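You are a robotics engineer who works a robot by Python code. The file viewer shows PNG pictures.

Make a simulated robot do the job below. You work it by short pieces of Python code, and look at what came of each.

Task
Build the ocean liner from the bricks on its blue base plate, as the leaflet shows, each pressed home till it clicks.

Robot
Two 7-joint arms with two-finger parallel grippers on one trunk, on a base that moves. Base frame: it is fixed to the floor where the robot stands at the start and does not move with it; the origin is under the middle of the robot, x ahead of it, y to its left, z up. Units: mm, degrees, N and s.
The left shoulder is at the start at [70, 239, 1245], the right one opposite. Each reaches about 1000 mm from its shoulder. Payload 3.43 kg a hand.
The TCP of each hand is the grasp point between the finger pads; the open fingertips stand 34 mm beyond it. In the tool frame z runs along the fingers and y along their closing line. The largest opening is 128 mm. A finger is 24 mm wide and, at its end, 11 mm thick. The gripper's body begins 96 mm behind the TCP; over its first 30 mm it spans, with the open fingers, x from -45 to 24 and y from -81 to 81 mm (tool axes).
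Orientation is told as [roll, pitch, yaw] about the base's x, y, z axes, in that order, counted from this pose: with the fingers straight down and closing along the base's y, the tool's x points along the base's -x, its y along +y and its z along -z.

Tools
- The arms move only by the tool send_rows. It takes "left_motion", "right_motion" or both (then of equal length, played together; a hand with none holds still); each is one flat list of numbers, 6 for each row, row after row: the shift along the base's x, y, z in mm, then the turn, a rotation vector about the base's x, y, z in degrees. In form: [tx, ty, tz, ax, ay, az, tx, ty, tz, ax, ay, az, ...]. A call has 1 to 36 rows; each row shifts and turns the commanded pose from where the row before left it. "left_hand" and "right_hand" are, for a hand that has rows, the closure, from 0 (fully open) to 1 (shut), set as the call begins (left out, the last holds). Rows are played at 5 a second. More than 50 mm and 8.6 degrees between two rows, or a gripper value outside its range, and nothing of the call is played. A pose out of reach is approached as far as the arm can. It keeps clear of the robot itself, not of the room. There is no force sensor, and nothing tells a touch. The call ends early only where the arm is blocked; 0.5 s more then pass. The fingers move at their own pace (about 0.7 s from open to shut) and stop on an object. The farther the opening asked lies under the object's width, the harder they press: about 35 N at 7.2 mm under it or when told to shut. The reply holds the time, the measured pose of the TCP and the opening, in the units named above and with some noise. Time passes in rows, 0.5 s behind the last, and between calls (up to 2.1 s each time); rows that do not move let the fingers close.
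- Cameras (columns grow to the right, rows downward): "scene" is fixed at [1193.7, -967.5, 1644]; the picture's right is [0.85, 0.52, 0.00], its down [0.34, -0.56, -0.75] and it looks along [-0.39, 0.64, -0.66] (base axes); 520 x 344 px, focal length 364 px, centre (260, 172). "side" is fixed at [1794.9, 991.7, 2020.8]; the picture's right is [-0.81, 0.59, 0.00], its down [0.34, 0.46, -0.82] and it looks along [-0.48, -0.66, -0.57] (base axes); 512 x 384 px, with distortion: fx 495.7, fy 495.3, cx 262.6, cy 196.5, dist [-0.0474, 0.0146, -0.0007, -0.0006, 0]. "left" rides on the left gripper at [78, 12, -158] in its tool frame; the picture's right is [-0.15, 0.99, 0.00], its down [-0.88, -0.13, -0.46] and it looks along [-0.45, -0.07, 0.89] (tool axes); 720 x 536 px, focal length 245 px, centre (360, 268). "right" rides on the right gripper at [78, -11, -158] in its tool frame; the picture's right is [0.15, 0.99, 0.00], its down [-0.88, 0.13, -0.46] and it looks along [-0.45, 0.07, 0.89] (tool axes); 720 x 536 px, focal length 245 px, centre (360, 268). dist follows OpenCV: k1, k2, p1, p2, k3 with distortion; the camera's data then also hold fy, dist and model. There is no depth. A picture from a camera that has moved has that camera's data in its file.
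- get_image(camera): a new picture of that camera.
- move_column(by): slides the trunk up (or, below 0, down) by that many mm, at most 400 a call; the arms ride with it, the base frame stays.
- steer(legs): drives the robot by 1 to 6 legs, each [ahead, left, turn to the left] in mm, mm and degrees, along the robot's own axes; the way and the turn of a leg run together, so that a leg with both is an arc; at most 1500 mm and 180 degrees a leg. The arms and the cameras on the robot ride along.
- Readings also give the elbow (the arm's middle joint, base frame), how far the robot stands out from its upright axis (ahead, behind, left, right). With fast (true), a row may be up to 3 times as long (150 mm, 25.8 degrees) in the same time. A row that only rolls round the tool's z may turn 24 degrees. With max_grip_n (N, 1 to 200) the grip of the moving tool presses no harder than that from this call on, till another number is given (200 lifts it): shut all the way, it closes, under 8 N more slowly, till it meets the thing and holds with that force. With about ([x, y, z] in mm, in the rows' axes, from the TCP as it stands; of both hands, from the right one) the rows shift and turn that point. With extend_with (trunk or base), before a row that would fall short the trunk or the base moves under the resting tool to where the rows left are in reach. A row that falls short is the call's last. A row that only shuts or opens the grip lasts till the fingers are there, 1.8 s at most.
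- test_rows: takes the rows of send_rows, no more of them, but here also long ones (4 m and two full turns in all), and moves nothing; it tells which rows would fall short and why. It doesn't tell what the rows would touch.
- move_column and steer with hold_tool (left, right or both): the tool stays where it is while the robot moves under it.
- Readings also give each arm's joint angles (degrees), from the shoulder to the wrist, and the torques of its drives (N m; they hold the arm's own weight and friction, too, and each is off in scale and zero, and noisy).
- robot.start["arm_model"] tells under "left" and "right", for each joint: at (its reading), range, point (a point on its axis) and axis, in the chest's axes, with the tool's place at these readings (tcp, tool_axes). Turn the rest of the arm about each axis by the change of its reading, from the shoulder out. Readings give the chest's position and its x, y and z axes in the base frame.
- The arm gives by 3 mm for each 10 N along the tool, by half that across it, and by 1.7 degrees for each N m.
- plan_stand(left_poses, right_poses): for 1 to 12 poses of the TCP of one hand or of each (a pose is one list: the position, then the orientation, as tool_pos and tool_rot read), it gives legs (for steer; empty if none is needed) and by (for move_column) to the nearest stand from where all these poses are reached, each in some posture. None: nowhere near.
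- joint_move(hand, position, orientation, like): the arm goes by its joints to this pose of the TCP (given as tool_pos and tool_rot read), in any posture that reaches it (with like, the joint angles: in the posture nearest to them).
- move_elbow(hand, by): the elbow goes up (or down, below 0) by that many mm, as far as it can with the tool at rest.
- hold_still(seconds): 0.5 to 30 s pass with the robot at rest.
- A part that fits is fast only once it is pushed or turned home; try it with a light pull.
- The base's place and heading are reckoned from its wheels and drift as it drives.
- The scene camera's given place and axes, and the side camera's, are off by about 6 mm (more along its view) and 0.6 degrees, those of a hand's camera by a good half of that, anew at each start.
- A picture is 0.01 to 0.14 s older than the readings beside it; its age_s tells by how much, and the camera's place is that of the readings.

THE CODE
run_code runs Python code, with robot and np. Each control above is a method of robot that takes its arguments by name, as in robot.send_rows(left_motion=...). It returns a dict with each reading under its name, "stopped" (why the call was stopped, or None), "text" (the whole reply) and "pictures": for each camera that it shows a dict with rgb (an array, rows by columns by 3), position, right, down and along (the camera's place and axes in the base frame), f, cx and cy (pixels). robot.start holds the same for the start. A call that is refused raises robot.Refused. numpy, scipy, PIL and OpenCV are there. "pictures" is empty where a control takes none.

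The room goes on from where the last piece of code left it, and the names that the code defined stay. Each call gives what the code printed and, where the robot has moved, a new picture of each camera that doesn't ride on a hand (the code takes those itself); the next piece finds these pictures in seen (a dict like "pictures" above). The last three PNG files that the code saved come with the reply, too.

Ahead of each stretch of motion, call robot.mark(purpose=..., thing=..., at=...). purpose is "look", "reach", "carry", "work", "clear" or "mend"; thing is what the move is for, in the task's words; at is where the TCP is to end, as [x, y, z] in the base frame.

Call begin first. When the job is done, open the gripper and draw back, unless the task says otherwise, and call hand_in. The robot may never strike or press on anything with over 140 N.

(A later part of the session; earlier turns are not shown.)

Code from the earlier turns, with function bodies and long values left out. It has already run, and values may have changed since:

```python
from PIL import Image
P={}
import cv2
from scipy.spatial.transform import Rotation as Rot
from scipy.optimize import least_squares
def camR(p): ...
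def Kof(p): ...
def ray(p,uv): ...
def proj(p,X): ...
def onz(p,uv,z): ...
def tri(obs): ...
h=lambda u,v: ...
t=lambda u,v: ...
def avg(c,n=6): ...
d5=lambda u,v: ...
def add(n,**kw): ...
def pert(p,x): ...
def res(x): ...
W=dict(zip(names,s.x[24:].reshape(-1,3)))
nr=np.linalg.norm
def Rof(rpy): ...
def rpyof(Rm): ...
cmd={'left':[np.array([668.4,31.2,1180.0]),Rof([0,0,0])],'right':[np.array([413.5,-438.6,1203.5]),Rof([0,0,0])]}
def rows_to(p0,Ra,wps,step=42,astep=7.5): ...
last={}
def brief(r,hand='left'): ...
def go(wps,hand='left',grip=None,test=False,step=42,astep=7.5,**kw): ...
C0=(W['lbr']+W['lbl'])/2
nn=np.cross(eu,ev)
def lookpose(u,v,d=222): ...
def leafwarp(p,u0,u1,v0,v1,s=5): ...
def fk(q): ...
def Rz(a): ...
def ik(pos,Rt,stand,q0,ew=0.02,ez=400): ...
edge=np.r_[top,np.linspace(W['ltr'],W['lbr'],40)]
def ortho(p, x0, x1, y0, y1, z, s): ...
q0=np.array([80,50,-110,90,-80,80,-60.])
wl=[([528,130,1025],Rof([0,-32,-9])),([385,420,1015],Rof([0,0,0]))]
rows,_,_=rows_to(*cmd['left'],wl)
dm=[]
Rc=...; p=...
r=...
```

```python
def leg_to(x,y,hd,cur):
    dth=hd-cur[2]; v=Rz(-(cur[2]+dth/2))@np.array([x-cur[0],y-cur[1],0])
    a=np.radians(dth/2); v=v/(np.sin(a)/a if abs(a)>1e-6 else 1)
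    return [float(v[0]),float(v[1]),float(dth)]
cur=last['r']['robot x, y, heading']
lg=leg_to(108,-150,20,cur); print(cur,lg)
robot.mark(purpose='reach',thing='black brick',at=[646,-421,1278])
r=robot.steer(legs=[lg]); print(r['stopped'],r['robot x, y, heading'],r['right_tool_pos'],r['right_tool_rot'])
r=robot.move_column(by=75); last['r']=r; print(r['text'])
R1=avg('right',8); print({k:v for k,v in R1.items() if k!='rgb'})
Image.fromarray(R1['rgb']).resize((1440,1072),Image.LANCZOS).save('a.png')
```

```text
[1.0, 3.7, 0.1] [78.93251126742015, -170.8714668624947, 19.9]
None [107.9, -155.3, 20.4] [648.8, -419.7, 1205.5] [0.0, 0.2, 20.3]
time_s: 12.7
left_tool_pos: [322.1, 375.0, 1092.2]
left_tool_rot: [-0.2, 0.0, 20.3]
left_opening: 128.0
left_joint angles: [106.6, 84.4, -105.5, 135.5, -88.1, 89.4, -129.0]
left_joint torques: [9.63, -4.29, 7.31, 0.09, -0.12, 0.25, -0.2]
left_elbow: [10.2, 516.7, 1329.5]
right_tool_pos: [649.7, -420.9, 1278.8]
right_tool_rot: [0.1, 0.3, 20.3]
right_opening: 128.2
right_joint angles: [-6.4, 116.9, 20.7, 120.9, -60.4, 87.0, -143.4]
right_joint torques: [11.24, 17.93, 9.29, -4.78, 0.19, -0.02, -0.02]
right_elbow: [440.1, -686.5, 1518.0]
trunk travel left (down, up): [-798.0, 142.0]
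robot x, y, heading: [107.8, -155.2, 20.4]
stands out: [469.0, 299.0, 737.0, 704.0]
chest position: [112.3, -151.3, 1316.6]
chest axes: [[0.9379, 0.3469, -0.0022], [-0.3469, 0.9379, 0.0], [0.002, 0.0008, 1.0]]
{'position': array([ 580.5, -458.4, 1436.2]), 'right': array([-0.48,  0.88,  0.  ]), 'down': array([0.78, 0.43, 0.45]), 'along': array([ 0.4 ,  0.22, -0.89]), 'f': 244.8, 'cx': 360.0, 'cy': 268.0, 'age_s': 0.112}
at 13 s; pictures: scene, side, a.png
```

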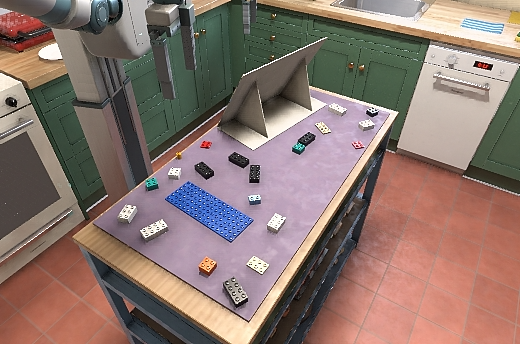

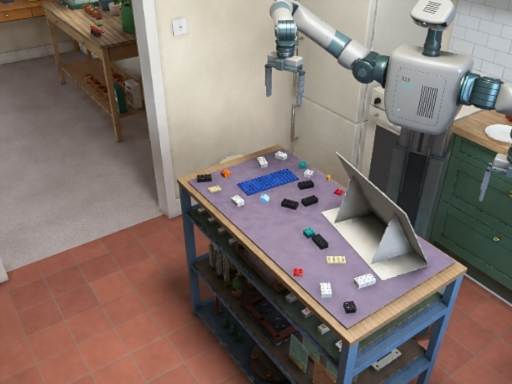

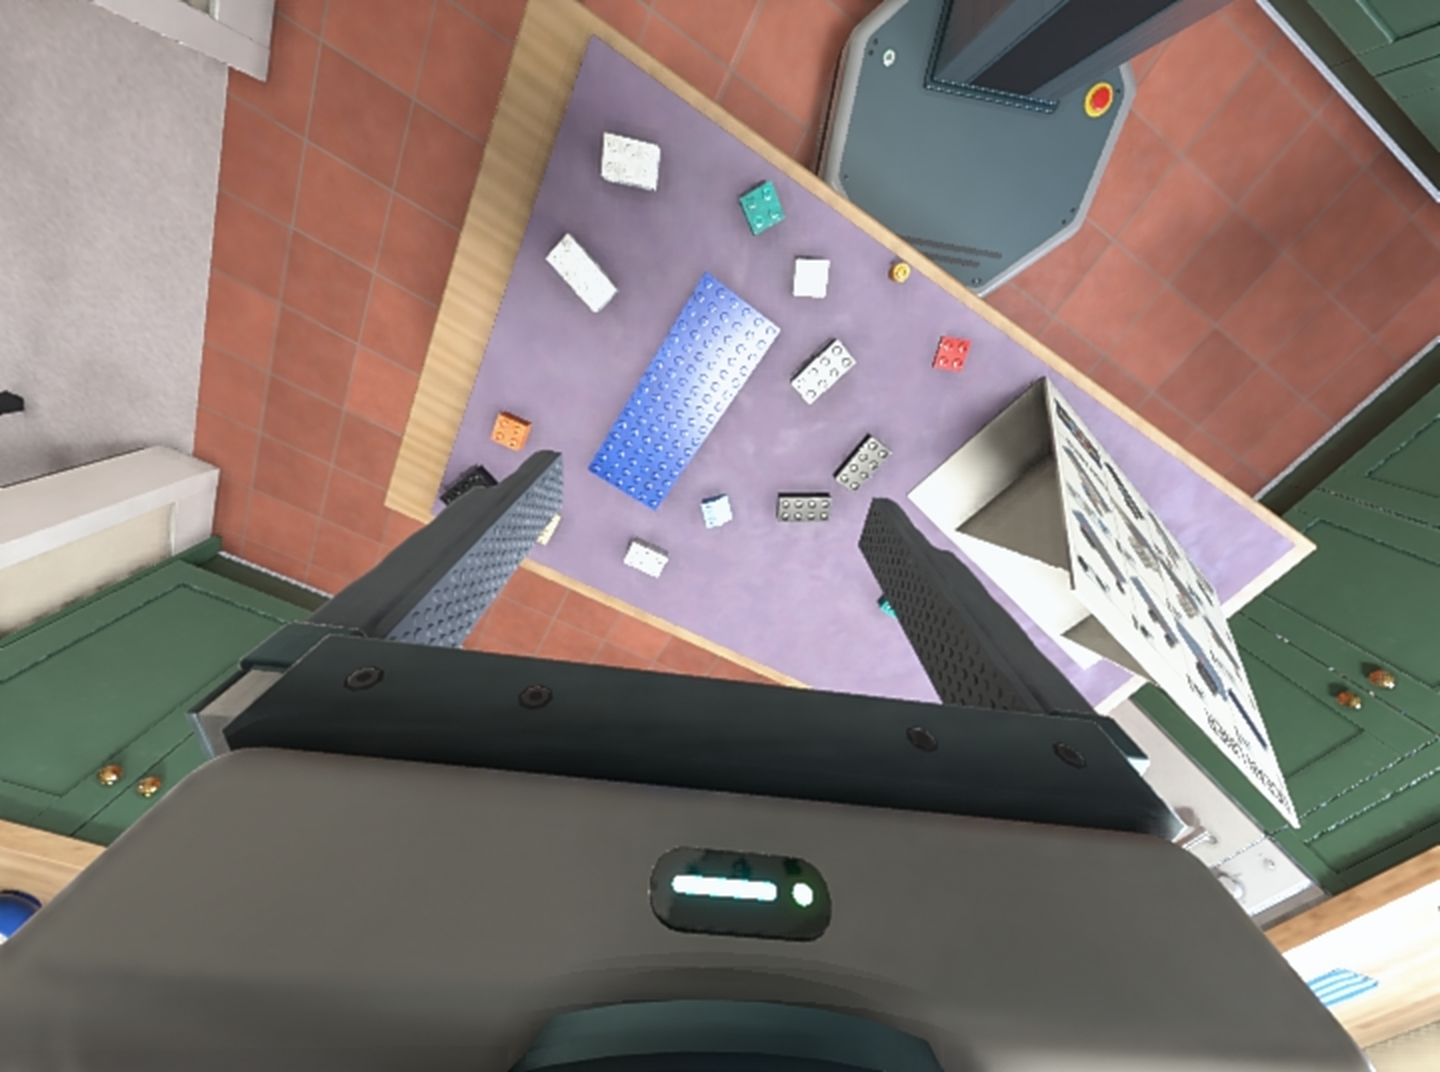

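```python
R1c=pert(R1,[0,0,0,0,0,0])
for n,uv in dict(pc1=(706,273),pc2=(780,329),pc3=(653,511),pc4=(588,470),m1=(592,35),k24a=(824,371),k24b=(863,464),k24c=(804,510),lbr=(1046,377),ltr=(1074,588)).items():
    print(n,(onz(R1,h(*uv),W[n][2])[0]-W[n]).round(1))
r=last['r']; cmd['right']=[np.array(r['right_tool_pos']),Rof(r['right_tool_rot'])]
for rr,pp in[(robot.start,P['right']),(r,R1)]:
    Rt=Rof(rr['right_tool_rot']); print(Rt.T@(pp['position']-rr['right_tool_pos']), np.array2string((camR(pp)@Rt).ravel(),precision=4))
def tst(wps,hand='right'):
    p,Rc=cmd[hand];rows=[]
    for w in wps:
        q=np.array(w[0],float);rows.append(np.r_[q-p,Rot.from_matrix(w[1]@Rc.T).as_rotvec(degrees=True)]);p=q;Rc=w[1]
    r=robot.test_rows(**{hand+'_motion':[float(v) for v in np.ravel(rows)]});print(r['text'])
Y=lambda g:Rof([0,0,g])
tst([([661,-240,990],Y(-5)),([661,-222,908],Y(-5)),([661,-240,970],Y(-5)),([686,-455,915],Y(-6)),([686,-455,970],Y(-6)),([595,-323,960],Y(-107)),([595,-323,908],Y(-107)),([690,-425,950],Y(-96)),([741,-251,950],Y(-148)),([741,-251,908],Y(-148)),([640,-435,950],Y(-186)),([917,-620,950],Y(-118)),([917,-620,908],Y(-118)),([735,-447,950],Y(-6)),([800,-3,950],Y(-92)),([800,-3,908],Y(-92))])
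```

```text
pc1 [4.1 0.3 0. ]
pc2 [ 1.7 -0.7  0. ]
pc3 [ 5.4 -2.1  0. ]
pc4 [3.7 2.  0. ]
m1 [3.8 1.1 0. ]
k24a [2.9 0.7 0. ]
k24b [ 1.5 -1.3  0. ]
k24c [ 4.7 -0.4  0. ]
lbr [ 2.9 -0.7  0. ]
ltr [0.8 2.3 0. ]
[  77.48  -12.22 -159.59] [ 0.1445  0.9895  0.001  -0.8798  0.1289 -0.4577 -0.453   0.0652  0.8891]
[  78.74  -10.89 -157.01] [ 0.145   0.9895  0.0017 -0.879   0.1295 -0.4587 -0.4541  0.0651  0.8885]
right hand would fall short: row 2, 10, 12, 13, 14, 15, 16 (row 2: joint 1, 2 at its end (1 is at the shoulder); short by 31.0 mm and 0.0 degrees; another posture of the arm reaches the last pose; with extend_with the robot looks for a place from which the rows are in reach)
at 13 s; pictures: scene, side
```

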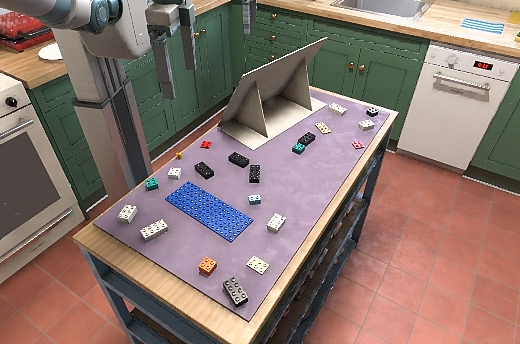

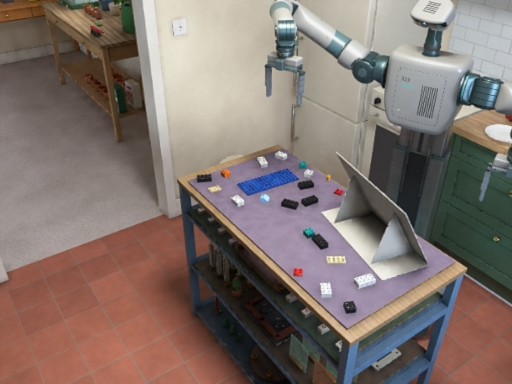

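```python
qn=np.array(last['r']['right_joint angles']); stand=[108,-155,20.4,1317]
for tgt in ([665,-340,1100],[660,-300,1030]):
    q,e,pts=ik(tgt,Y(-5),stand,np.array([80,50,-100,110,-90,80,-120.]),ew=0.005,ez=40); print(q.round(0),e,pts[3])
    for s_ in np.linspace(0,1,9):
        p,Rm,pts=fk(qn+(q-qn)*s_); print((Rz(20.4)@p+[108,-155,1317]).round(0),rpyof(Rz(20.4)@Rm).round(0),(Rz(20.4)@pts[3]+[108,-155,1317]).round(0))
```

```text
[ 83.  70. -79. 126. -89.  95. -98.] 0.0014092941289263442 [ 555.69 -658.46 1304.48]
[ 641. -422. 1282.] [-0. -0. 20.] [ 432. -689. 1518.]
[ 637. -463. 1257.] [ 2. -1. 10.] [ 408. -721. 1479.]
[ 633. -484. 1223.] [5. 0. 3.] [ 397. -743. 1433.]
[ 632. -485. 1187.] [ 7.  2. -3.] [ 401. -752. 1386.]
[ 634. -469. 1153.] [ 9.  4. -6.] [ 417. -750. 1343.]
[ 639. -440. 1126.] [ 9.  5. -7.] [ 445. -738. 1311.]
[ 646. -405. 1108.] [ 7.  5. -7.] [ 481. -718. 1292.]
[ 655. -370. 1099.] [ 4.  4. -6.] [ 519. -690. 1290.]
[ 665. -340. 1100.] [ 0.  0. -5.] [ 556. -658. 1304.]
[ 87.  64. -96. 126. -96.  84. -93.] 0.0017278891694666888 [ 584.08 -627.19 1305.25]
[ 641. -422. 1282.] [-0. -0. 20.] [ 432. -689. 1518.]
[ 641. -465. 1245.] [ 3. -1.  9.] [ 408. -724. 1473.]
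[ 639. -483. 1199.] [6. 1. 0.] [ 400. -745. 1421.]
[ 638. -476. 1150.] [ 9.  3. -5.] [ 407. -752. 1368.]
[ 640. -449. 1106.] [11.  6. -8.] [ 430. -746. 1323.]
[ 643. -409. 1072.] [11.  7. -9.] [ 464. -727. 1291.]
[ 647. -365. 1048.] [ 9.  7. -8.] [ 505. -700. 1276.]
[ 651. -326. 1035.] [ 5.  5. -7.] [ 547. -665. 1281.]
[ 660. -300. 1030.] [ 0.  0. -5.] [ 584. -627. 1305.]
at 13 s; pictures: none, as the robot has not moved
```

```python
robot.mark(purpose='reach',thing='black 2x4 brick',at=[660,-300,1030])
r=robot.joint_move(hand='right',position=[660,-300,1030],orientation=[0,0,-5],like=[87,64,-96,126,-96,84,-93])
cmd['right']=[np.array([660.,-300,1030]),Y(-5)]; last['r']=r; brief(r,'right')
R2=avg('right',10)
Rt=Rof(r['right_tool_rot']); print(Rt.T@(R2['position']-r['right_tool_pos']), np.array2string((camR(R2)@Rt).ravel(),precision=4))
Image.fromarray(R2['rgb']).resize((1440,1072),Image.LANCZOS).save('a.png')
```

```text
t 18.6 pos [660.6, -300.0, 1029.8] rot [0.1, 0.2, -5.0] open 128.2 stopped None | cmd [ 660. -300. 1030.] [ 0.  0. -5.]
   q [84.8, 64.9, -92.3, 127.5, -95.9, 85.8, -91.8] elbow [587.5, -629.2, 1294.1] chest [112.8, -150.8, 1315.4]
[  76.91  -11.62 -159.25] [ 0.1463  0.9892  0.0011 -0.8812  0.1308 -0.4543 -0.4495  0.0655  0.8909]
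at 19 s; pictures: scene, side, a.png
```

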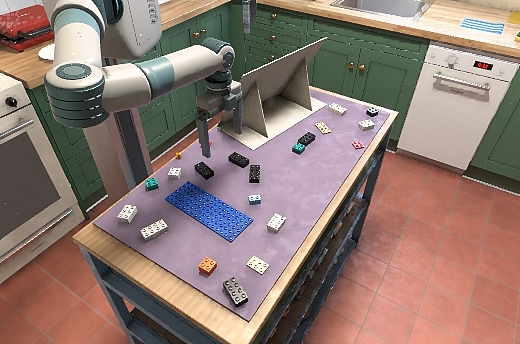

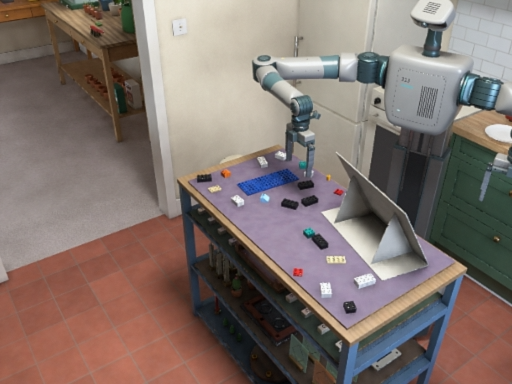

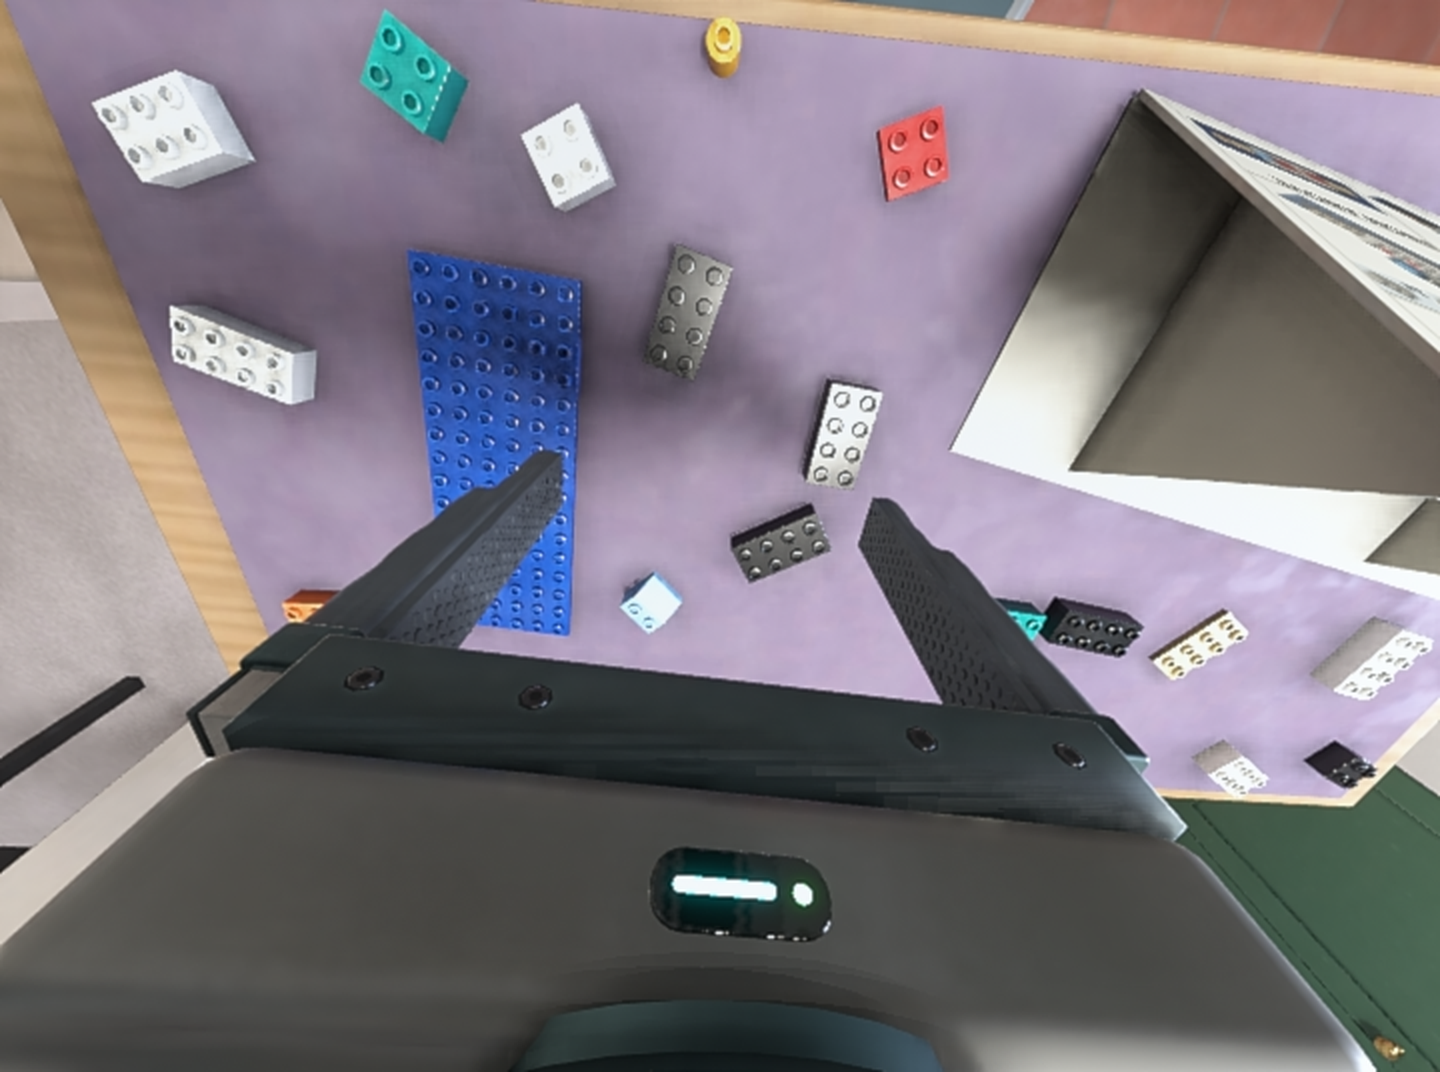

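```python
def zoom(p,u0,v0,w,h_,s,pts=None,col=(255,0,0)):
    im=p['rgb'] if isinstance(p,dict) else p
    M=np.array([[1/s,0,u0],[0,1/s,v0]])
    z=cv2.warpAffine(im,M,(int(w*s),int(h_*s)),flags=cv2.INTER_CUBIC|cv2.WARP_INVERSE_MAP)
    if pts is not None:
        for q in pts: cv2.circle(z,(int(round((q[0]-u0)*s)),int(round((q[1]-v0)*s))),1,col,-1)
    return z
Image.fromarray(zoom(R2,170,0,320,260,5)).save('a.png')
Image.fromarray(zoom(R2,35,20,140,190,6)).save('b.png')
```

```text
at 19 s; pictures: a.png, b.png
```

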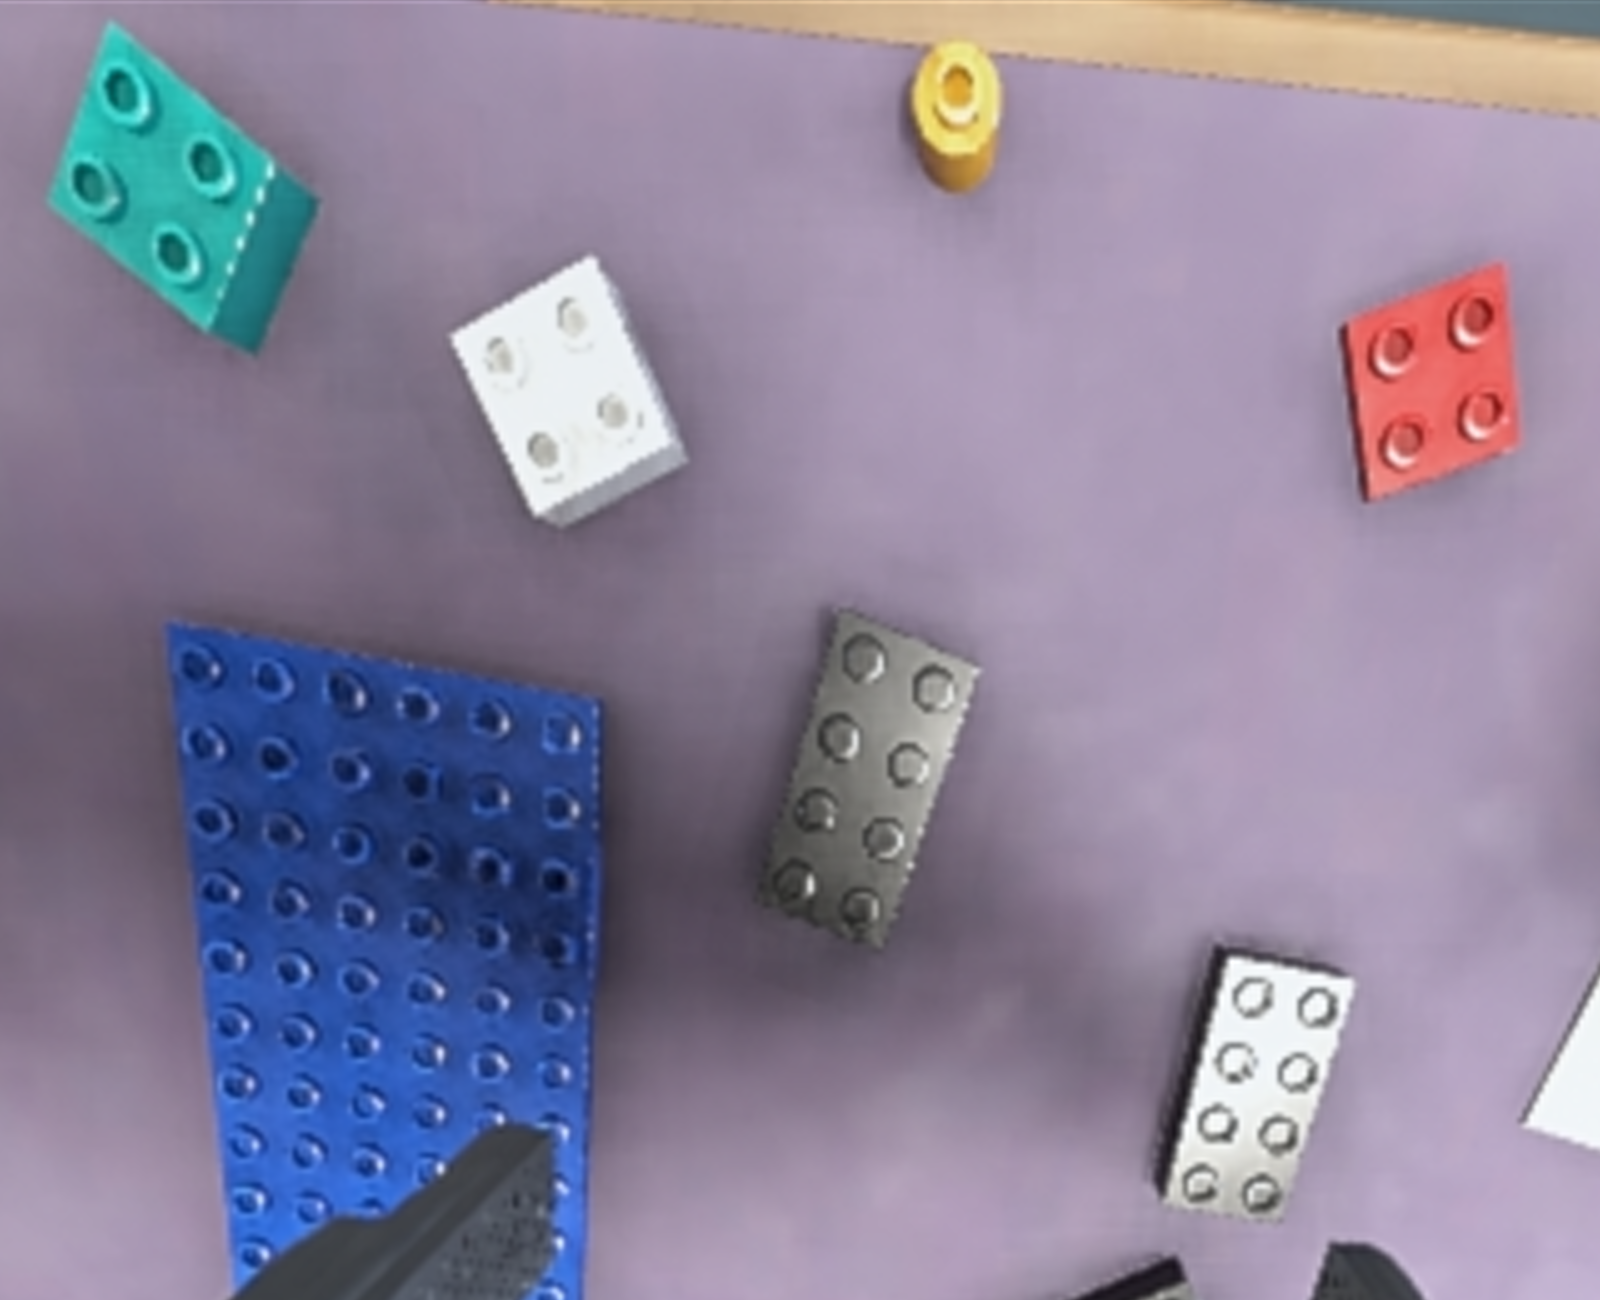

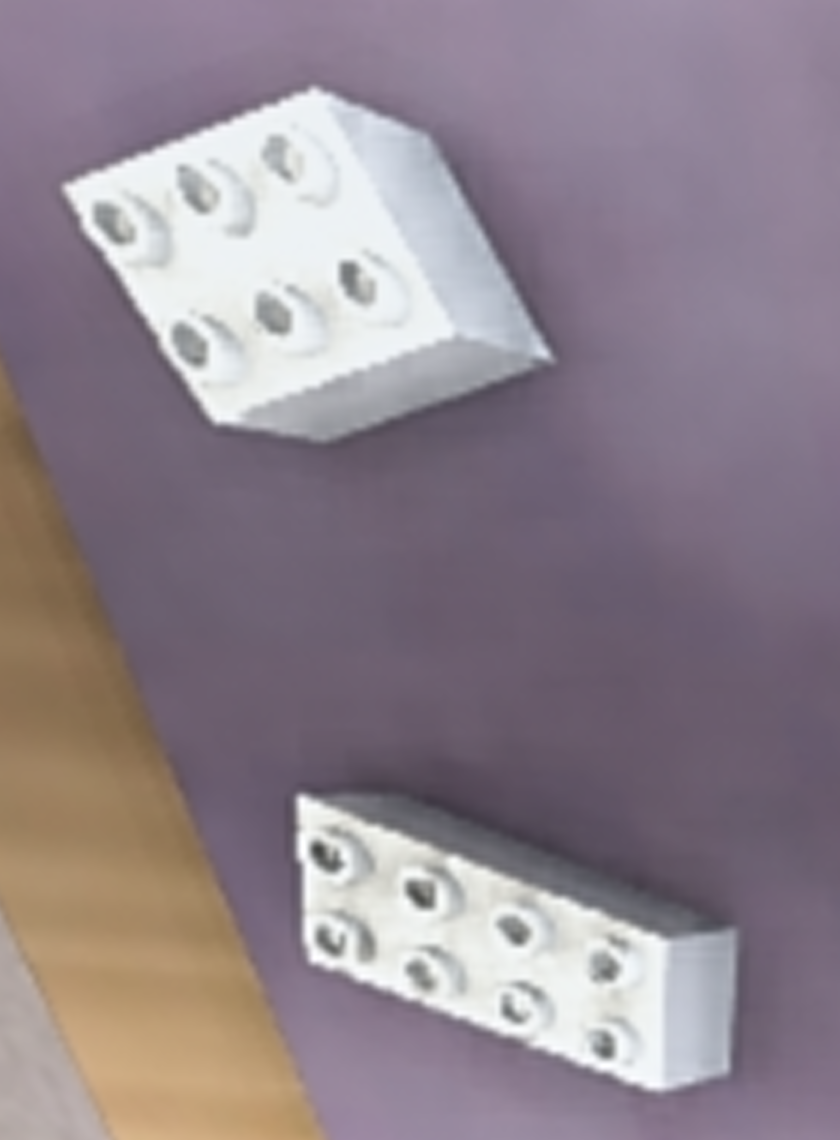

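```python
from scipy import ndimage as ndi
PITCH=16.0; GAP=0.2; SH=4.5; SR=4.7; BH=19.2; PH=6.4
def part(nx,ny,hh,kind='box'):
    return dict(nx=nx,ny=ny,h=hh,kind=kind)
def geom(b):
    a=b['nx']*PITCH/2-GAP/2;c=b['ny']*PITCH/2-GAP/2;H=b['h']
    studs=[((i-(b['nx']-1)/2)*PITCH,(j-(b['ny']-1)/2)*PITCH) for i in range(b['nx']) for j in range(b['ny'])]
    if b['kind']=='slope':
        lip=b.get('lip',3.4);prof=[(-a,0),(a,0),(a,lip),(0,H),(-a,H)];studs=[s for s in studs if s[0]<0]
    else: prof=[(-a,0),(a,0),(a,H),(-a,H)]
    n=len(prof)
    if b['kind']=='round':
        N=24;an=np.arange(N)*2*np.pi/N
        V=np.array([[a*np.cos(q),a*np.sin(q),z] for z in(0,H) for q in an])
        F=[list(range(N)),list(range(N,2*N))]+[[i,(i+1)%N,N+(i+1)%N,N+i] for i in range(N)]
    else:
        V=np.array([[x,y,z] for y in(-c,c) for x,z in prof])
        F=[list(range(n)),list(range(n,2*n))]+[[i,(i+1)%n,n+(i+1)%n,n+i] for i in range(n)]
    cen=V.mean(0);Ns=[];Ds=[];E={}
    for k,f in enumerate(F):
        nv=np.cross(V[f[1]]-V[f[0]],V[f[2]]-V[f[1]]);nv/=nr(nv)
        if nv@(V[f[0]]-cen)<0: nv=-nv
        Ns.append(nv);Ds.append(nv@V[f[0]])
        for i in range(len(f)): E.setdefault(tuple(sorted((f[i],f[(i+1)%len(f)]))),[]).append(k)
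    return dict(V=V,N=np.array(Ns),D=np.array(Ds),E=E,studs=np.array(studs),H=H)
def T4(Rm,p): M=np.eye(4);M[:3,:3]=Rm;M[:3,3]=p;return M
def Txy(x,y,z,yaw): return T4(Rz(yaw),[x,y,z])
def ap(T,X): return np.asarray(X,float)@T[:3,:3].T+T[:3,3]
inv=np.linalg.inv
def hit_convex(N,Dv,o,X,infl=0.,eps=0.3):
    d=X-o;L=nr(d,axis=1);den=d@N.T;num=(Dv+infl-N@o)[None]
    with np.errstate(divide='ignore',invalid='ignore'): tt=num/den
    t0=np.where(den<0,tt,-np.inf).max(1);t1=np.where(den>0,tt,np.inf).min(1)
    return (t0<t1)&(t0<1-eps/L)&(t1>0)
def hit_studs(g,o,X,infl=0.9):
    if len(g['studs'])==0: return np.zeros(len(X),bool)
    out=np.zeros(len(X),bool);d=X-o
    for z in np.linspace(g['H']+0.5,g['H']+SH+infl*.5,4):
        tt=(z-o[2])/d[:,2];q=o[:2]+d[:,:2]*tt[:,None]
        out|=(tt<1)&(nr(q[:,None]-g['studs'][None],axis=2).min(1)<SR+infl)
    return out
def samples(b,T,cam,others=(),mask=None,ds=1.2,sil_only=False,nobottom=False):
    g=geom(b);o=ap(inv(T),cam['position']);front=g['N']@o-g['D']>0
    Ps=[];Ds=[];Ks=[]
    for (i,j),fs in g['E'].items():
        f0,f1=front[fs[0]],front[fs[1]]
        if not(f0 or f1): continue
        sil=f0!=f1
        if not sil and (sil_only or g['N'][fs[0]]@g['N'][fs[1]]>0.9): continue
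        A,B=g['V'][i],g['V'][j];Ln=nr(B-A)
        bottom=A[2]<.01 and B[2]<.01
        if nobottom and bottom: continue
        m=0.5 if b['kind']=='round' and Ln<4 else 1.5
        n=max(1,int((Ln-2*m)/ds)); s=np.linspace(m,Ln-m,n)/Ln if n>1 else np.array([.5])
        Ps.append(A+s[:,None]*(B-A));Ds.append(np.tile((B-A)/Ln,(n,1)));Ks+=[(i*100+j)]*n
    X=np.concatenate(Ps);Dn=np.concatenate(Ds);K=np.array(Ks)
    ok=~hit_studs(g,o,X);Xw=ap(T,X)
    for b2,T2 in others:
        g2=geom(b2);Ti=inv(T2);o2=ap(Ti,cam['position']);X2=ap(Ti,Xw)
        ok&=~hit_convex(g2['N'],g2['D'],o2,X2,infl=1.2,eps=-0.5)&~hit_studs(g2,o2,X2)
    uv=proj(cam,Xw);Hh,Ww=cam['rgb'].shape[:2]
    ok&=(uv[:,0]>4)&(uv[:,0]<Ww-5)&(uv[:,1]>4)&(uv[:,1]<Hh-5)
    if mask is not None:
        ui=np.clip(uv.round().astype(int),0,[Ww-1,Hh-1]);ok&=~mask[ui[:,1],ui[:,0]]
    return X[ok],Dn[ok],K[ok]
def prep(cam):
    if 'flt' not in cam: cam['flt']=[ndi.spline_filter(cam['rgb'][...,k].astype(float),3) for k in range(3)]
    return cam['flt']
def edge_search(cam,uv,nv,rng,K=None):
    F=prep(cam);s=np.arange(-rng-1.5,rng+1.51,0.25)
    Q=uv[:,None]+s[None,:,None]*nv[:,None]
    pr=np.stack([ndi.map_coordinates(f,[Q[...,1],Q[...,0]],order=3,prefilter=False,mode='nearest') for f in F],-1)
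    if K is not None: # smooth along each edge
        for k in np.unique(K):
            m=K==k
            if m.sum()>2: pr[m]=ndi.gaussian_filter1d(pr[m],1.2,axis=0,mode='nearest')
    gv=ndi.gaussian_filter1d(pr,2.0,axis=1,order=1,mode='nearest')*4
    lum=gv.mean(-1,keepdims=True); G=np.sqrt(lum[...,0]**2+1.5*((gv-lum)**2).sum(-1))
    sc=G*np.exp(-.5*(s/(rng*.8))**2)[None]
    pk=np.zeros_like(G,bool);pk[:,1:-1]=(G[:,1:-1]>=G[:,:-2])&(G[:,1:-1]>G[:,2:]);pk&=(abs(s)<=rng)[None]
    i=np.where(pk,sc,0).argmax(1);i=np.clip(i,1,len(s)-2);n=np.arange(len(uv))
    a,b,c=G[n,i-1],G[n,i],G[n,i+1];off=s[i]+0.25*np.clip(0.5*(a-c)/np.minimum(a-2*b+c,-1e-6),-1,1)
    return off,np.where(pk[n,i],b,0)
def dT(x): return T4(Rot.from_rotvec(x[3:6],degrees=True).as_matrix(),x[:3])
def fit(items,T,cam,sig=(50,50,1e-3,1e-3,1e-3,20),others=(),mask=None,rngs=(5,3,2,1.5,1.5),gmin=5,T0=None,**kw):
    # items: [(part, local transform)], rigid with pose T; sig: prior sigmas in the object's axes
    T0=T.copy() if T0 is None else T0;sig=np.array(sig,float);x=np.zeros(6)
    M=inv(T0)@T;x=np.r_[M[:3,3],Rot.from_matrix(M[:3,:3]).as_rotvec(degrees=True)]
    for rng in rngs:
        T=T0@dT(x);XS=[];DS=[];KS=[]
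        for k,(b,Tl) in enumerate(items):
            ot=list(others)+[(b2,T@T2) for m,(b2,T2) in enumerate(items) if m!=k and T2[2,3]+b2['h']>Tl[2,3]+.1]
            X,Dn,K=samples(b,T@Tl,cam,ot,mask,**kw)
            XS.append(ap(Tl,X));DS.append(Dn@Tl[:3,:3].T);KS.append(K+10000*k)
        X=np.concatenate(XS);Dn=np.concatenate(DS);K=np.concatenate(KS)
        uv=proj(cam,ap(T,X));tv=proj(cam,ap(T,X+Dn*.5))-uv;ln=nr(tv,axis=1);tv/=ln[:,None];nv=np.c_[-tv[:,1],tv[:,0]]
        off,G=edge_search(cam,uv,nv,rng,K);w=np.clip(G/15,0,1)*(G>gmin)*np.sqrt(np.clip(ln*2,0,1));tg=uv+nv*off[:,None]
        f=lambda x:np.r_[w*((proj(cam,ap(T0@dT(x),X))-tg)*nv).sum(1)/0.5,x/sig]
        def loss(z):
            n=len(X);c=(max(rng,1.5)/1.5)**2*0.6;r0=np.array([z,np.ones_like(z),np.zeros_like(z)])
            r0[0,:n]=c*np.log1p(z[:n]/c);r0[1,:n]=1/(1+z[:n]/c);r0[2,:n]=-1/c/(1+z[:n]/c)**2;return r0
        s=least_squares(f,x,loss=loss,x_scale=np.minimum(sig,1));x=s.x
    T=T0@dT(x);uv=proj(cam,ap(T,X));e=((uv-tg)*nv).sum(1);good=w>0
    return T,dict(uv=uv,tg=tg,e=e,w=w,K=K,X=X,x=x,mad=np.median(abs(e[good])),n=int(good.sum()),inl=np.mean(abs(e[good])<.5))
def desc(T): return np.r_[T[:3,3],Rot.from_matrix(T[:3,:3]).as_euler('xyz',degrees=True)].round(2)
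def wire(b,T,cam):
    g=geom(b);an=np.linspace(0,2*np.pi,14,endpoint=False)
    Q=[np.c_[s[0]+SR*np.cos(an),s[1]+SR*np.sin(an),np.full(14,g['H']+SH)] for s in g['studs']]
    return proj(cam,ap(T,np.concatenate(Q)))
def show(cam,infos,extra=(),s=6,pad=12,box=None):
    allp=np.concatenate([i['uv'] for i in infos]);u0,v0=np.floor(allp.min(0)-pad);u1,v1=allp.max(0)+pad
    if box: u0,v0,u1,v1=box
    z=zoom(cam,u0,v0,u1-u0,v1-v0,s)
    def dots(pp,col):
        for q in pp: cv2.circle(z,(int(round((q[0]-u0)*s)),int(round((q[1]-v0)*s))),1,col,-1)
    for i in infos: dots(i['uv'],(255,0,0));dots(i['tg'][(i['w']>0)&(abs(i['e'])>.5)],(0,255,255))
    for e in extra: dots(e,(0,255,0))
    return z
# nominal mount of the right camera
MR=np.array([[0.1451,0.9894,0.0],[-0.8796,0.129,-0.4579],[-0.4531,0.0665,0.8889]]);u_,_,v_=np.linalg.svd(MR);MR=u_@v_
camT=dict(position=np.array([78.,-11.4,-158]),right=MR[0],down=MR[1],along=MR[2],f=244.8,cx=360.,cy=268.)
tips=np.array([[sx*12,sy*y,34] for sx in(-1,1) for sy in(-1,1) for y in(64.1,75.1)])
Image.fromarray(np.concatenate([zoom(R2,225,210,80,70,9,proj(camT,tips)),zoom(R2,415,230,80,70,9,proj(camT,tips))],1)).save('a.png')
def bodymask():
    m=np.zeros((536,720),np.uint8);cv2.fillPoly(m,[np.array([[0,480],[90,350],[118,325],[140,307],[170,310],[555,352],[580,375],[600,415],[720,500],[720,536],[0,536]])],1);return m
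m=bodymask()
cv2.fillPoly(m,[np.array([[284,222],[268,222],[228,244],[150,310],[235,325],[285,252]]),np.array([[433,245],[450,246],[480,272],[550,358],[465,355],[426,272]])],1)
mk=m>0
PL=part(16,6,3.2);ZM=868.0
Tp,inf=fit([(PL,np.eye(4))],Txy(707.5,-444,ZM,-6.3),R2,mask=mk,sig=(50,50,50,1e-3,1e-3,20));print(desc(Tp),inf['mad'],inf['inl'],inf['n'])
Tp6,inf=fit([(PL,np.eye(4))],Tp,R2,mask=mk,sig=(50,50,50,5,5,20));print(desc(Tp6),inf['mad'],inf['inl'],inf['n'])
Image.fromarray(show(R2,[inf],[wire(PL,Tp6,R2)])).save('b.png')
for c in(R1,P['right']):
    T_,i_=fit([(PL,np.eye(4))],Tp,c,mask=mk,sig=(50,50,50,1e-3,1e-3,20));print(desc(T_),i_['mad'],i_['inl'],i_['n'])
```

```text
[ 707.5 -444.   868.     0.     0.    -6.3] 1.1095634236356713 0.09176470588235294 425
[ 707.5 -444.   868.     0.    -0.    -6.3] 1.10956342363499 0.09176470588235294 425
[ 707.5 -444.   868.     0.     0.    -6.3] 0.1663363752608862 0.9930313588850174 574
[ 707.5 -444.   868.     0.     0.    -6.3] 0.2959267359603673 0.8207343412526998 463
at 19 s; pictures: a.png, b.png
```

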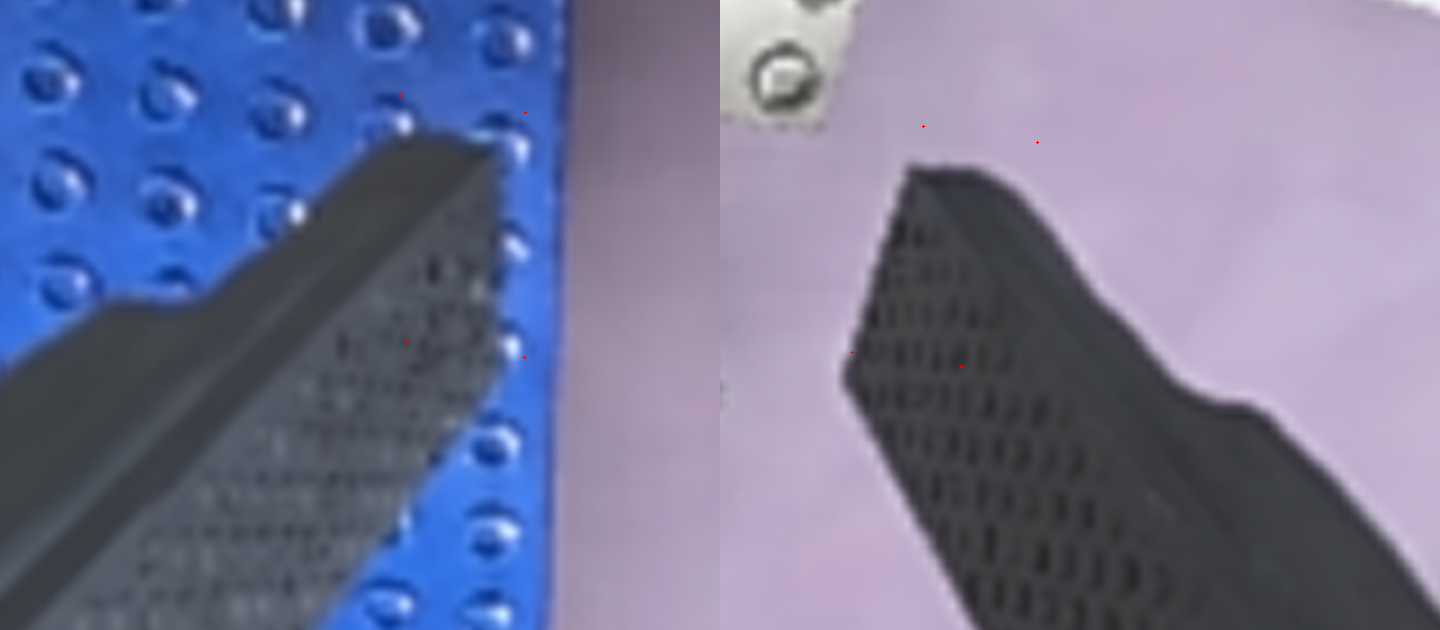

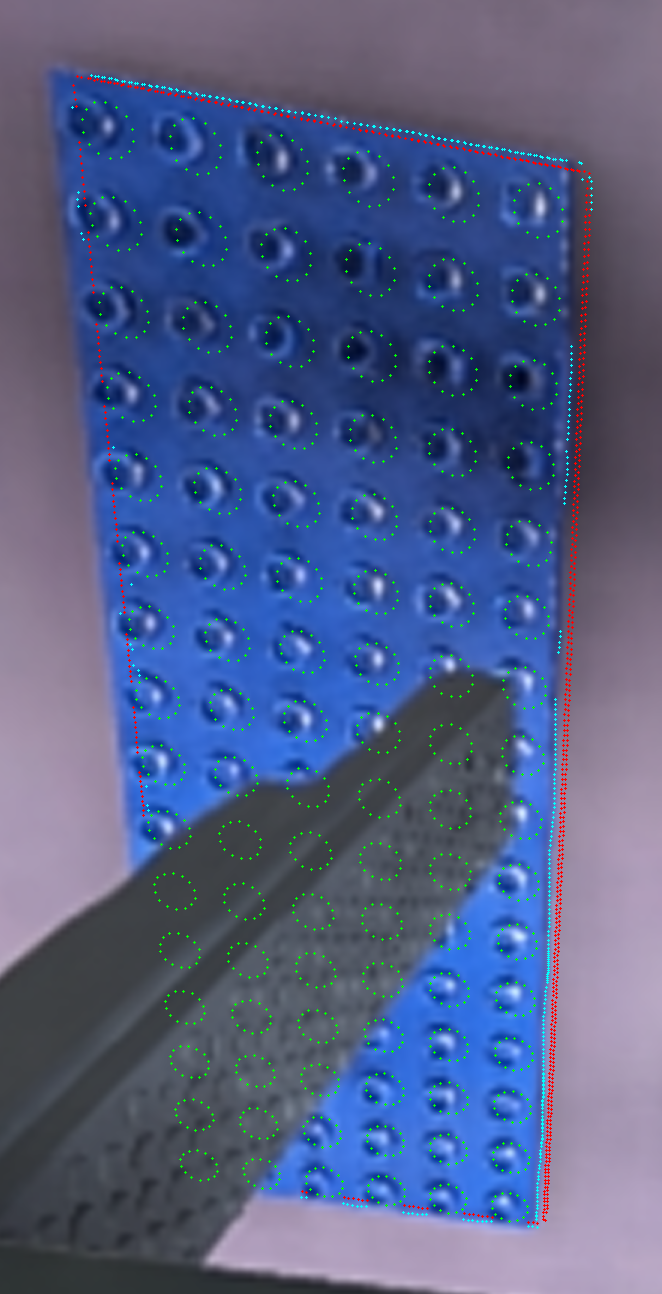

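```python
def fit(items,T,cam,sig=(50,50,1e-3,1e-3,1e-3,20),others=(),mask=None,rngs=(6,4,2.5,1.5,1.5),gmin=4,T0=None,**kw):
    T0=T.copy() if T0 is None else T0;sig=np.array(sig,float)
    M=inv(T0)@T;x=np.r_[M[:3,3],Rot.from_matrix(M[:3,:3]).as_rotvec(degrees=True)]
    for rng in rngs:
        T=T0@dT(x);XS=[];DS=[];KS=[]
        for k,(b,Tl) in enumerate(items):
            ot=list(others)+[(b2,T@T2) for m,(b2,T2) in enumerate(items) if m!=k and T2[2,3]+b2['h']>Tl[2,3]+.1]
            X,Dn,K=samples(b,T@Tl,cam,ot,mask,**kw)
            XS.append(ap(Tl,X));DS.append(Dn@Tl[:3,:3].T);KS.append(K+10000*k)
        X=np.concatenate(XS);Dn=np.concatenate(DS);K=np.concatenate(KS)
        uv=proj(cam,ap(T,X));tv=proj(cam,ap(T,X+Dn*.5))-uv;ln=nr(tv,axis=1);tv/=ln[:,None];nv=np.c_[-tv[:,1],tv[:,0]]
        off,G=edge_search(cam,uv,nv,rng,K);w=np.clip(G/15,0,1)*(G>gmin)*np.sqrt(np.clip(ln*2,0,1));tg=uv+nv*off[:,None]
        f=lambda x:((proj(cam,ap(T0@dT(x),X))-tg)*nv).sum(1)
        for c in np.geomspace(rng,max(.35,rng/5),7):
            e=f(x);J=np.stack([(f(x+1e-3*np.eye(6)[k])-e)/1e-3 for k in range(6)],1)
            ww=w**2/(1+(e/c)**2)/0.7**2
            A=J.T@(J*ww[:,None])+np.diag(1/sig**2);x=x-np.linalg.solve(A,J.T@(ww*e)+x/sig**2)
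    T=T0@dT(x);uv=proj(cam,ap(T,X));e=((uv-tg)*nv).sum(1);good=w>0
    return T,dict(uv=uv,tg=tg,e=e,w=w,K=K,X=X,x=x,mad=round(np.median(abs(e[good])),3),n=int(good.sum()),inl=round(np.mean(abs(e[good])<.5),2),sd=np.sqrt(np.diag(inv(A))))
def q_(i): return 'mad %.2f inl %.2f n %d'%(i['mad'],i['inl'],i['n'])
Tp,inf=fit([(PL,np.eye(4))],Txy(707.5,-446,ZM,-6.3),R2,mask=mk,sig=(50,50,50,1e-3,1e-3,20));print(desc(Tp),q_(inf))
Tp6,inf=fit([(PL,np.eye(4))],Tp,R2,mask=mk,sig=(50,50,50,5,5,20));print(desc(Tp6),q_(inf),inf['sd'])
ims=[show(R2,[inf],[wire(PL,Tp6,R2)])]
for c in(R1,P['right']):
    T_,i_=fit([(PL,np.eye(4))],Tp,c,mask=mk,sig=(50,50,50,1e-3,1e-3,20));print(desc(T_),q_(i_))
Image.fromarray(ims[0]).save('a.png')
PT=dict(k24a=(part(4,2,BH),-17),k24b=(part(4,2,BH),-5),k24c=(part(4,2,BH),-58),w24a=(part(4,2,BH),67),w23a=(part(3,2,BH),-67),w22=(part(2,2,BH),20),teal_a=(part(2,2,BH),-35),red_a=(part(2,2,PH),20),yel=(part(1,1,BH,'round'),0))
infs=[];ws=[];TB={}
for n,(b,yw) in PT.items():
    best=None
    for dy in(0,-10,10):
        T_,i_=fit([(b,np.eye(4))],Txy(W[n][0]+3,W[n][1]-2,ZM,yw+dy),R2,mask=mk)
        if best is None or i_['inl']*i_['n']>best[1]['inl']*best[1]['n']: best=(T_,i_)
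    T2,i2=fit([(b,np.eye(4))],best[0],R2,mask=mk,sig=(50,50,50,1e-3,1e-3,20),rngs=(2.5,1.5,1.5))
    print(n,desc(best[0]),q_(best[1]),'| z free',desc(T2),q_(i2));infs.append(i2);ws.append(wire(b,T2,R2));TB[n]=best[0]
Image.fromarray(show(R2,infs,ws,s=4)).save('b.png')
```

```text
[ 706.24 -445.4   872.2    -0.     -0.     -5.97] mad 0.17 inl 0.82 n 692
[ 706.27 -445.91  870.97   -1.11   -0.61   -5.83] mad 0.15 inl 0.85 n 699 [0.07 0.27 0.65 0.48 0.3  0.09]
[ 707.1  -444.27  870.8    -0.     -0.     -6.22] mad 0.07 inl 1.00 n 574
[ 707.   -444.99  874.     -0.     -0.     -6.26] mad 0.09 inl 0.86 n 455
k24a [ 598.58 -323.71  868.      0.     -0.    -18.18] mad 0.27 inl 0.80 n 147 | z free [ 598.74 -323.82  863.76    0.     -0.    -17.48] mad 0.19 inl 0.84 n 147
k24b [ 662.93 -223.28  868.      0.      0.     -6.53] mad 0.16 inl 0.90 n 261 | z free [ 663.33 -222.65  865.65    0.      0.     -6.64] mad 0.14 inl 0.89 n 261
k24c [ 743.71 -253.    868.      0.     -0.    -60.9 ] mad 0.26 inl 0.95 n 245 | z free [ 745.62 -252.31  864.23    0.     -0.    -60.89] mad 0.21 inl 0.97 n 245
w24a [ 635.83 -586.64  868.     -0.      0.     70.15] mad 0.16 inl 0.95 n 231 | z free [ 635.85 -586.72  867.9    -0.      0.     70.15] mad 0.16 inl 0.95 n 231
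w23a [ 529.98 -581.85  868.     -0.     -0.    -72.45] mad 0.11 inl 0.97 n 199 | z free [ 529.82 -582.61  867.11   -0.     -0.    -72.41] mad 0.07 inl 0.98 n 198
w22 [ 529.5  -385.29  868.     -0.      0.     26.01] mad 0.14 inl 0.86 n 175 | z free [ 529.6  -385.1   868.66   -0.      0.     25.99] mad 0.16 inl 0.87 n 173
teal_a [ 502.68 -457.67  868.     -0.     -0.    -34.29] mad 0.25 inl 0.80 n 173 | z free [ 501.41 -459.86  863.49   -0.     -0.    -34.39] mad 0.18 inl 0.99 n 173
red_a [ 515.42 -208.46  868.     -0.      0.     20.92] mad 0.11 inl 0.99 n 150 | z free [ 515.03 -207.91  866.1    -0.      0.     20.92] mad 0.08 inl 1.00 n 150
yel [ 482.04 -309.77  868.     -0.      0.     -9.59] mad 0.23 inl 0.89 n 62 | z free [ 480.   -309.85  861.88   -0.      0.    -15.26] mad 0.20 inl 0.89 n 61
at 19 s; pictures: a.png, b.png
```

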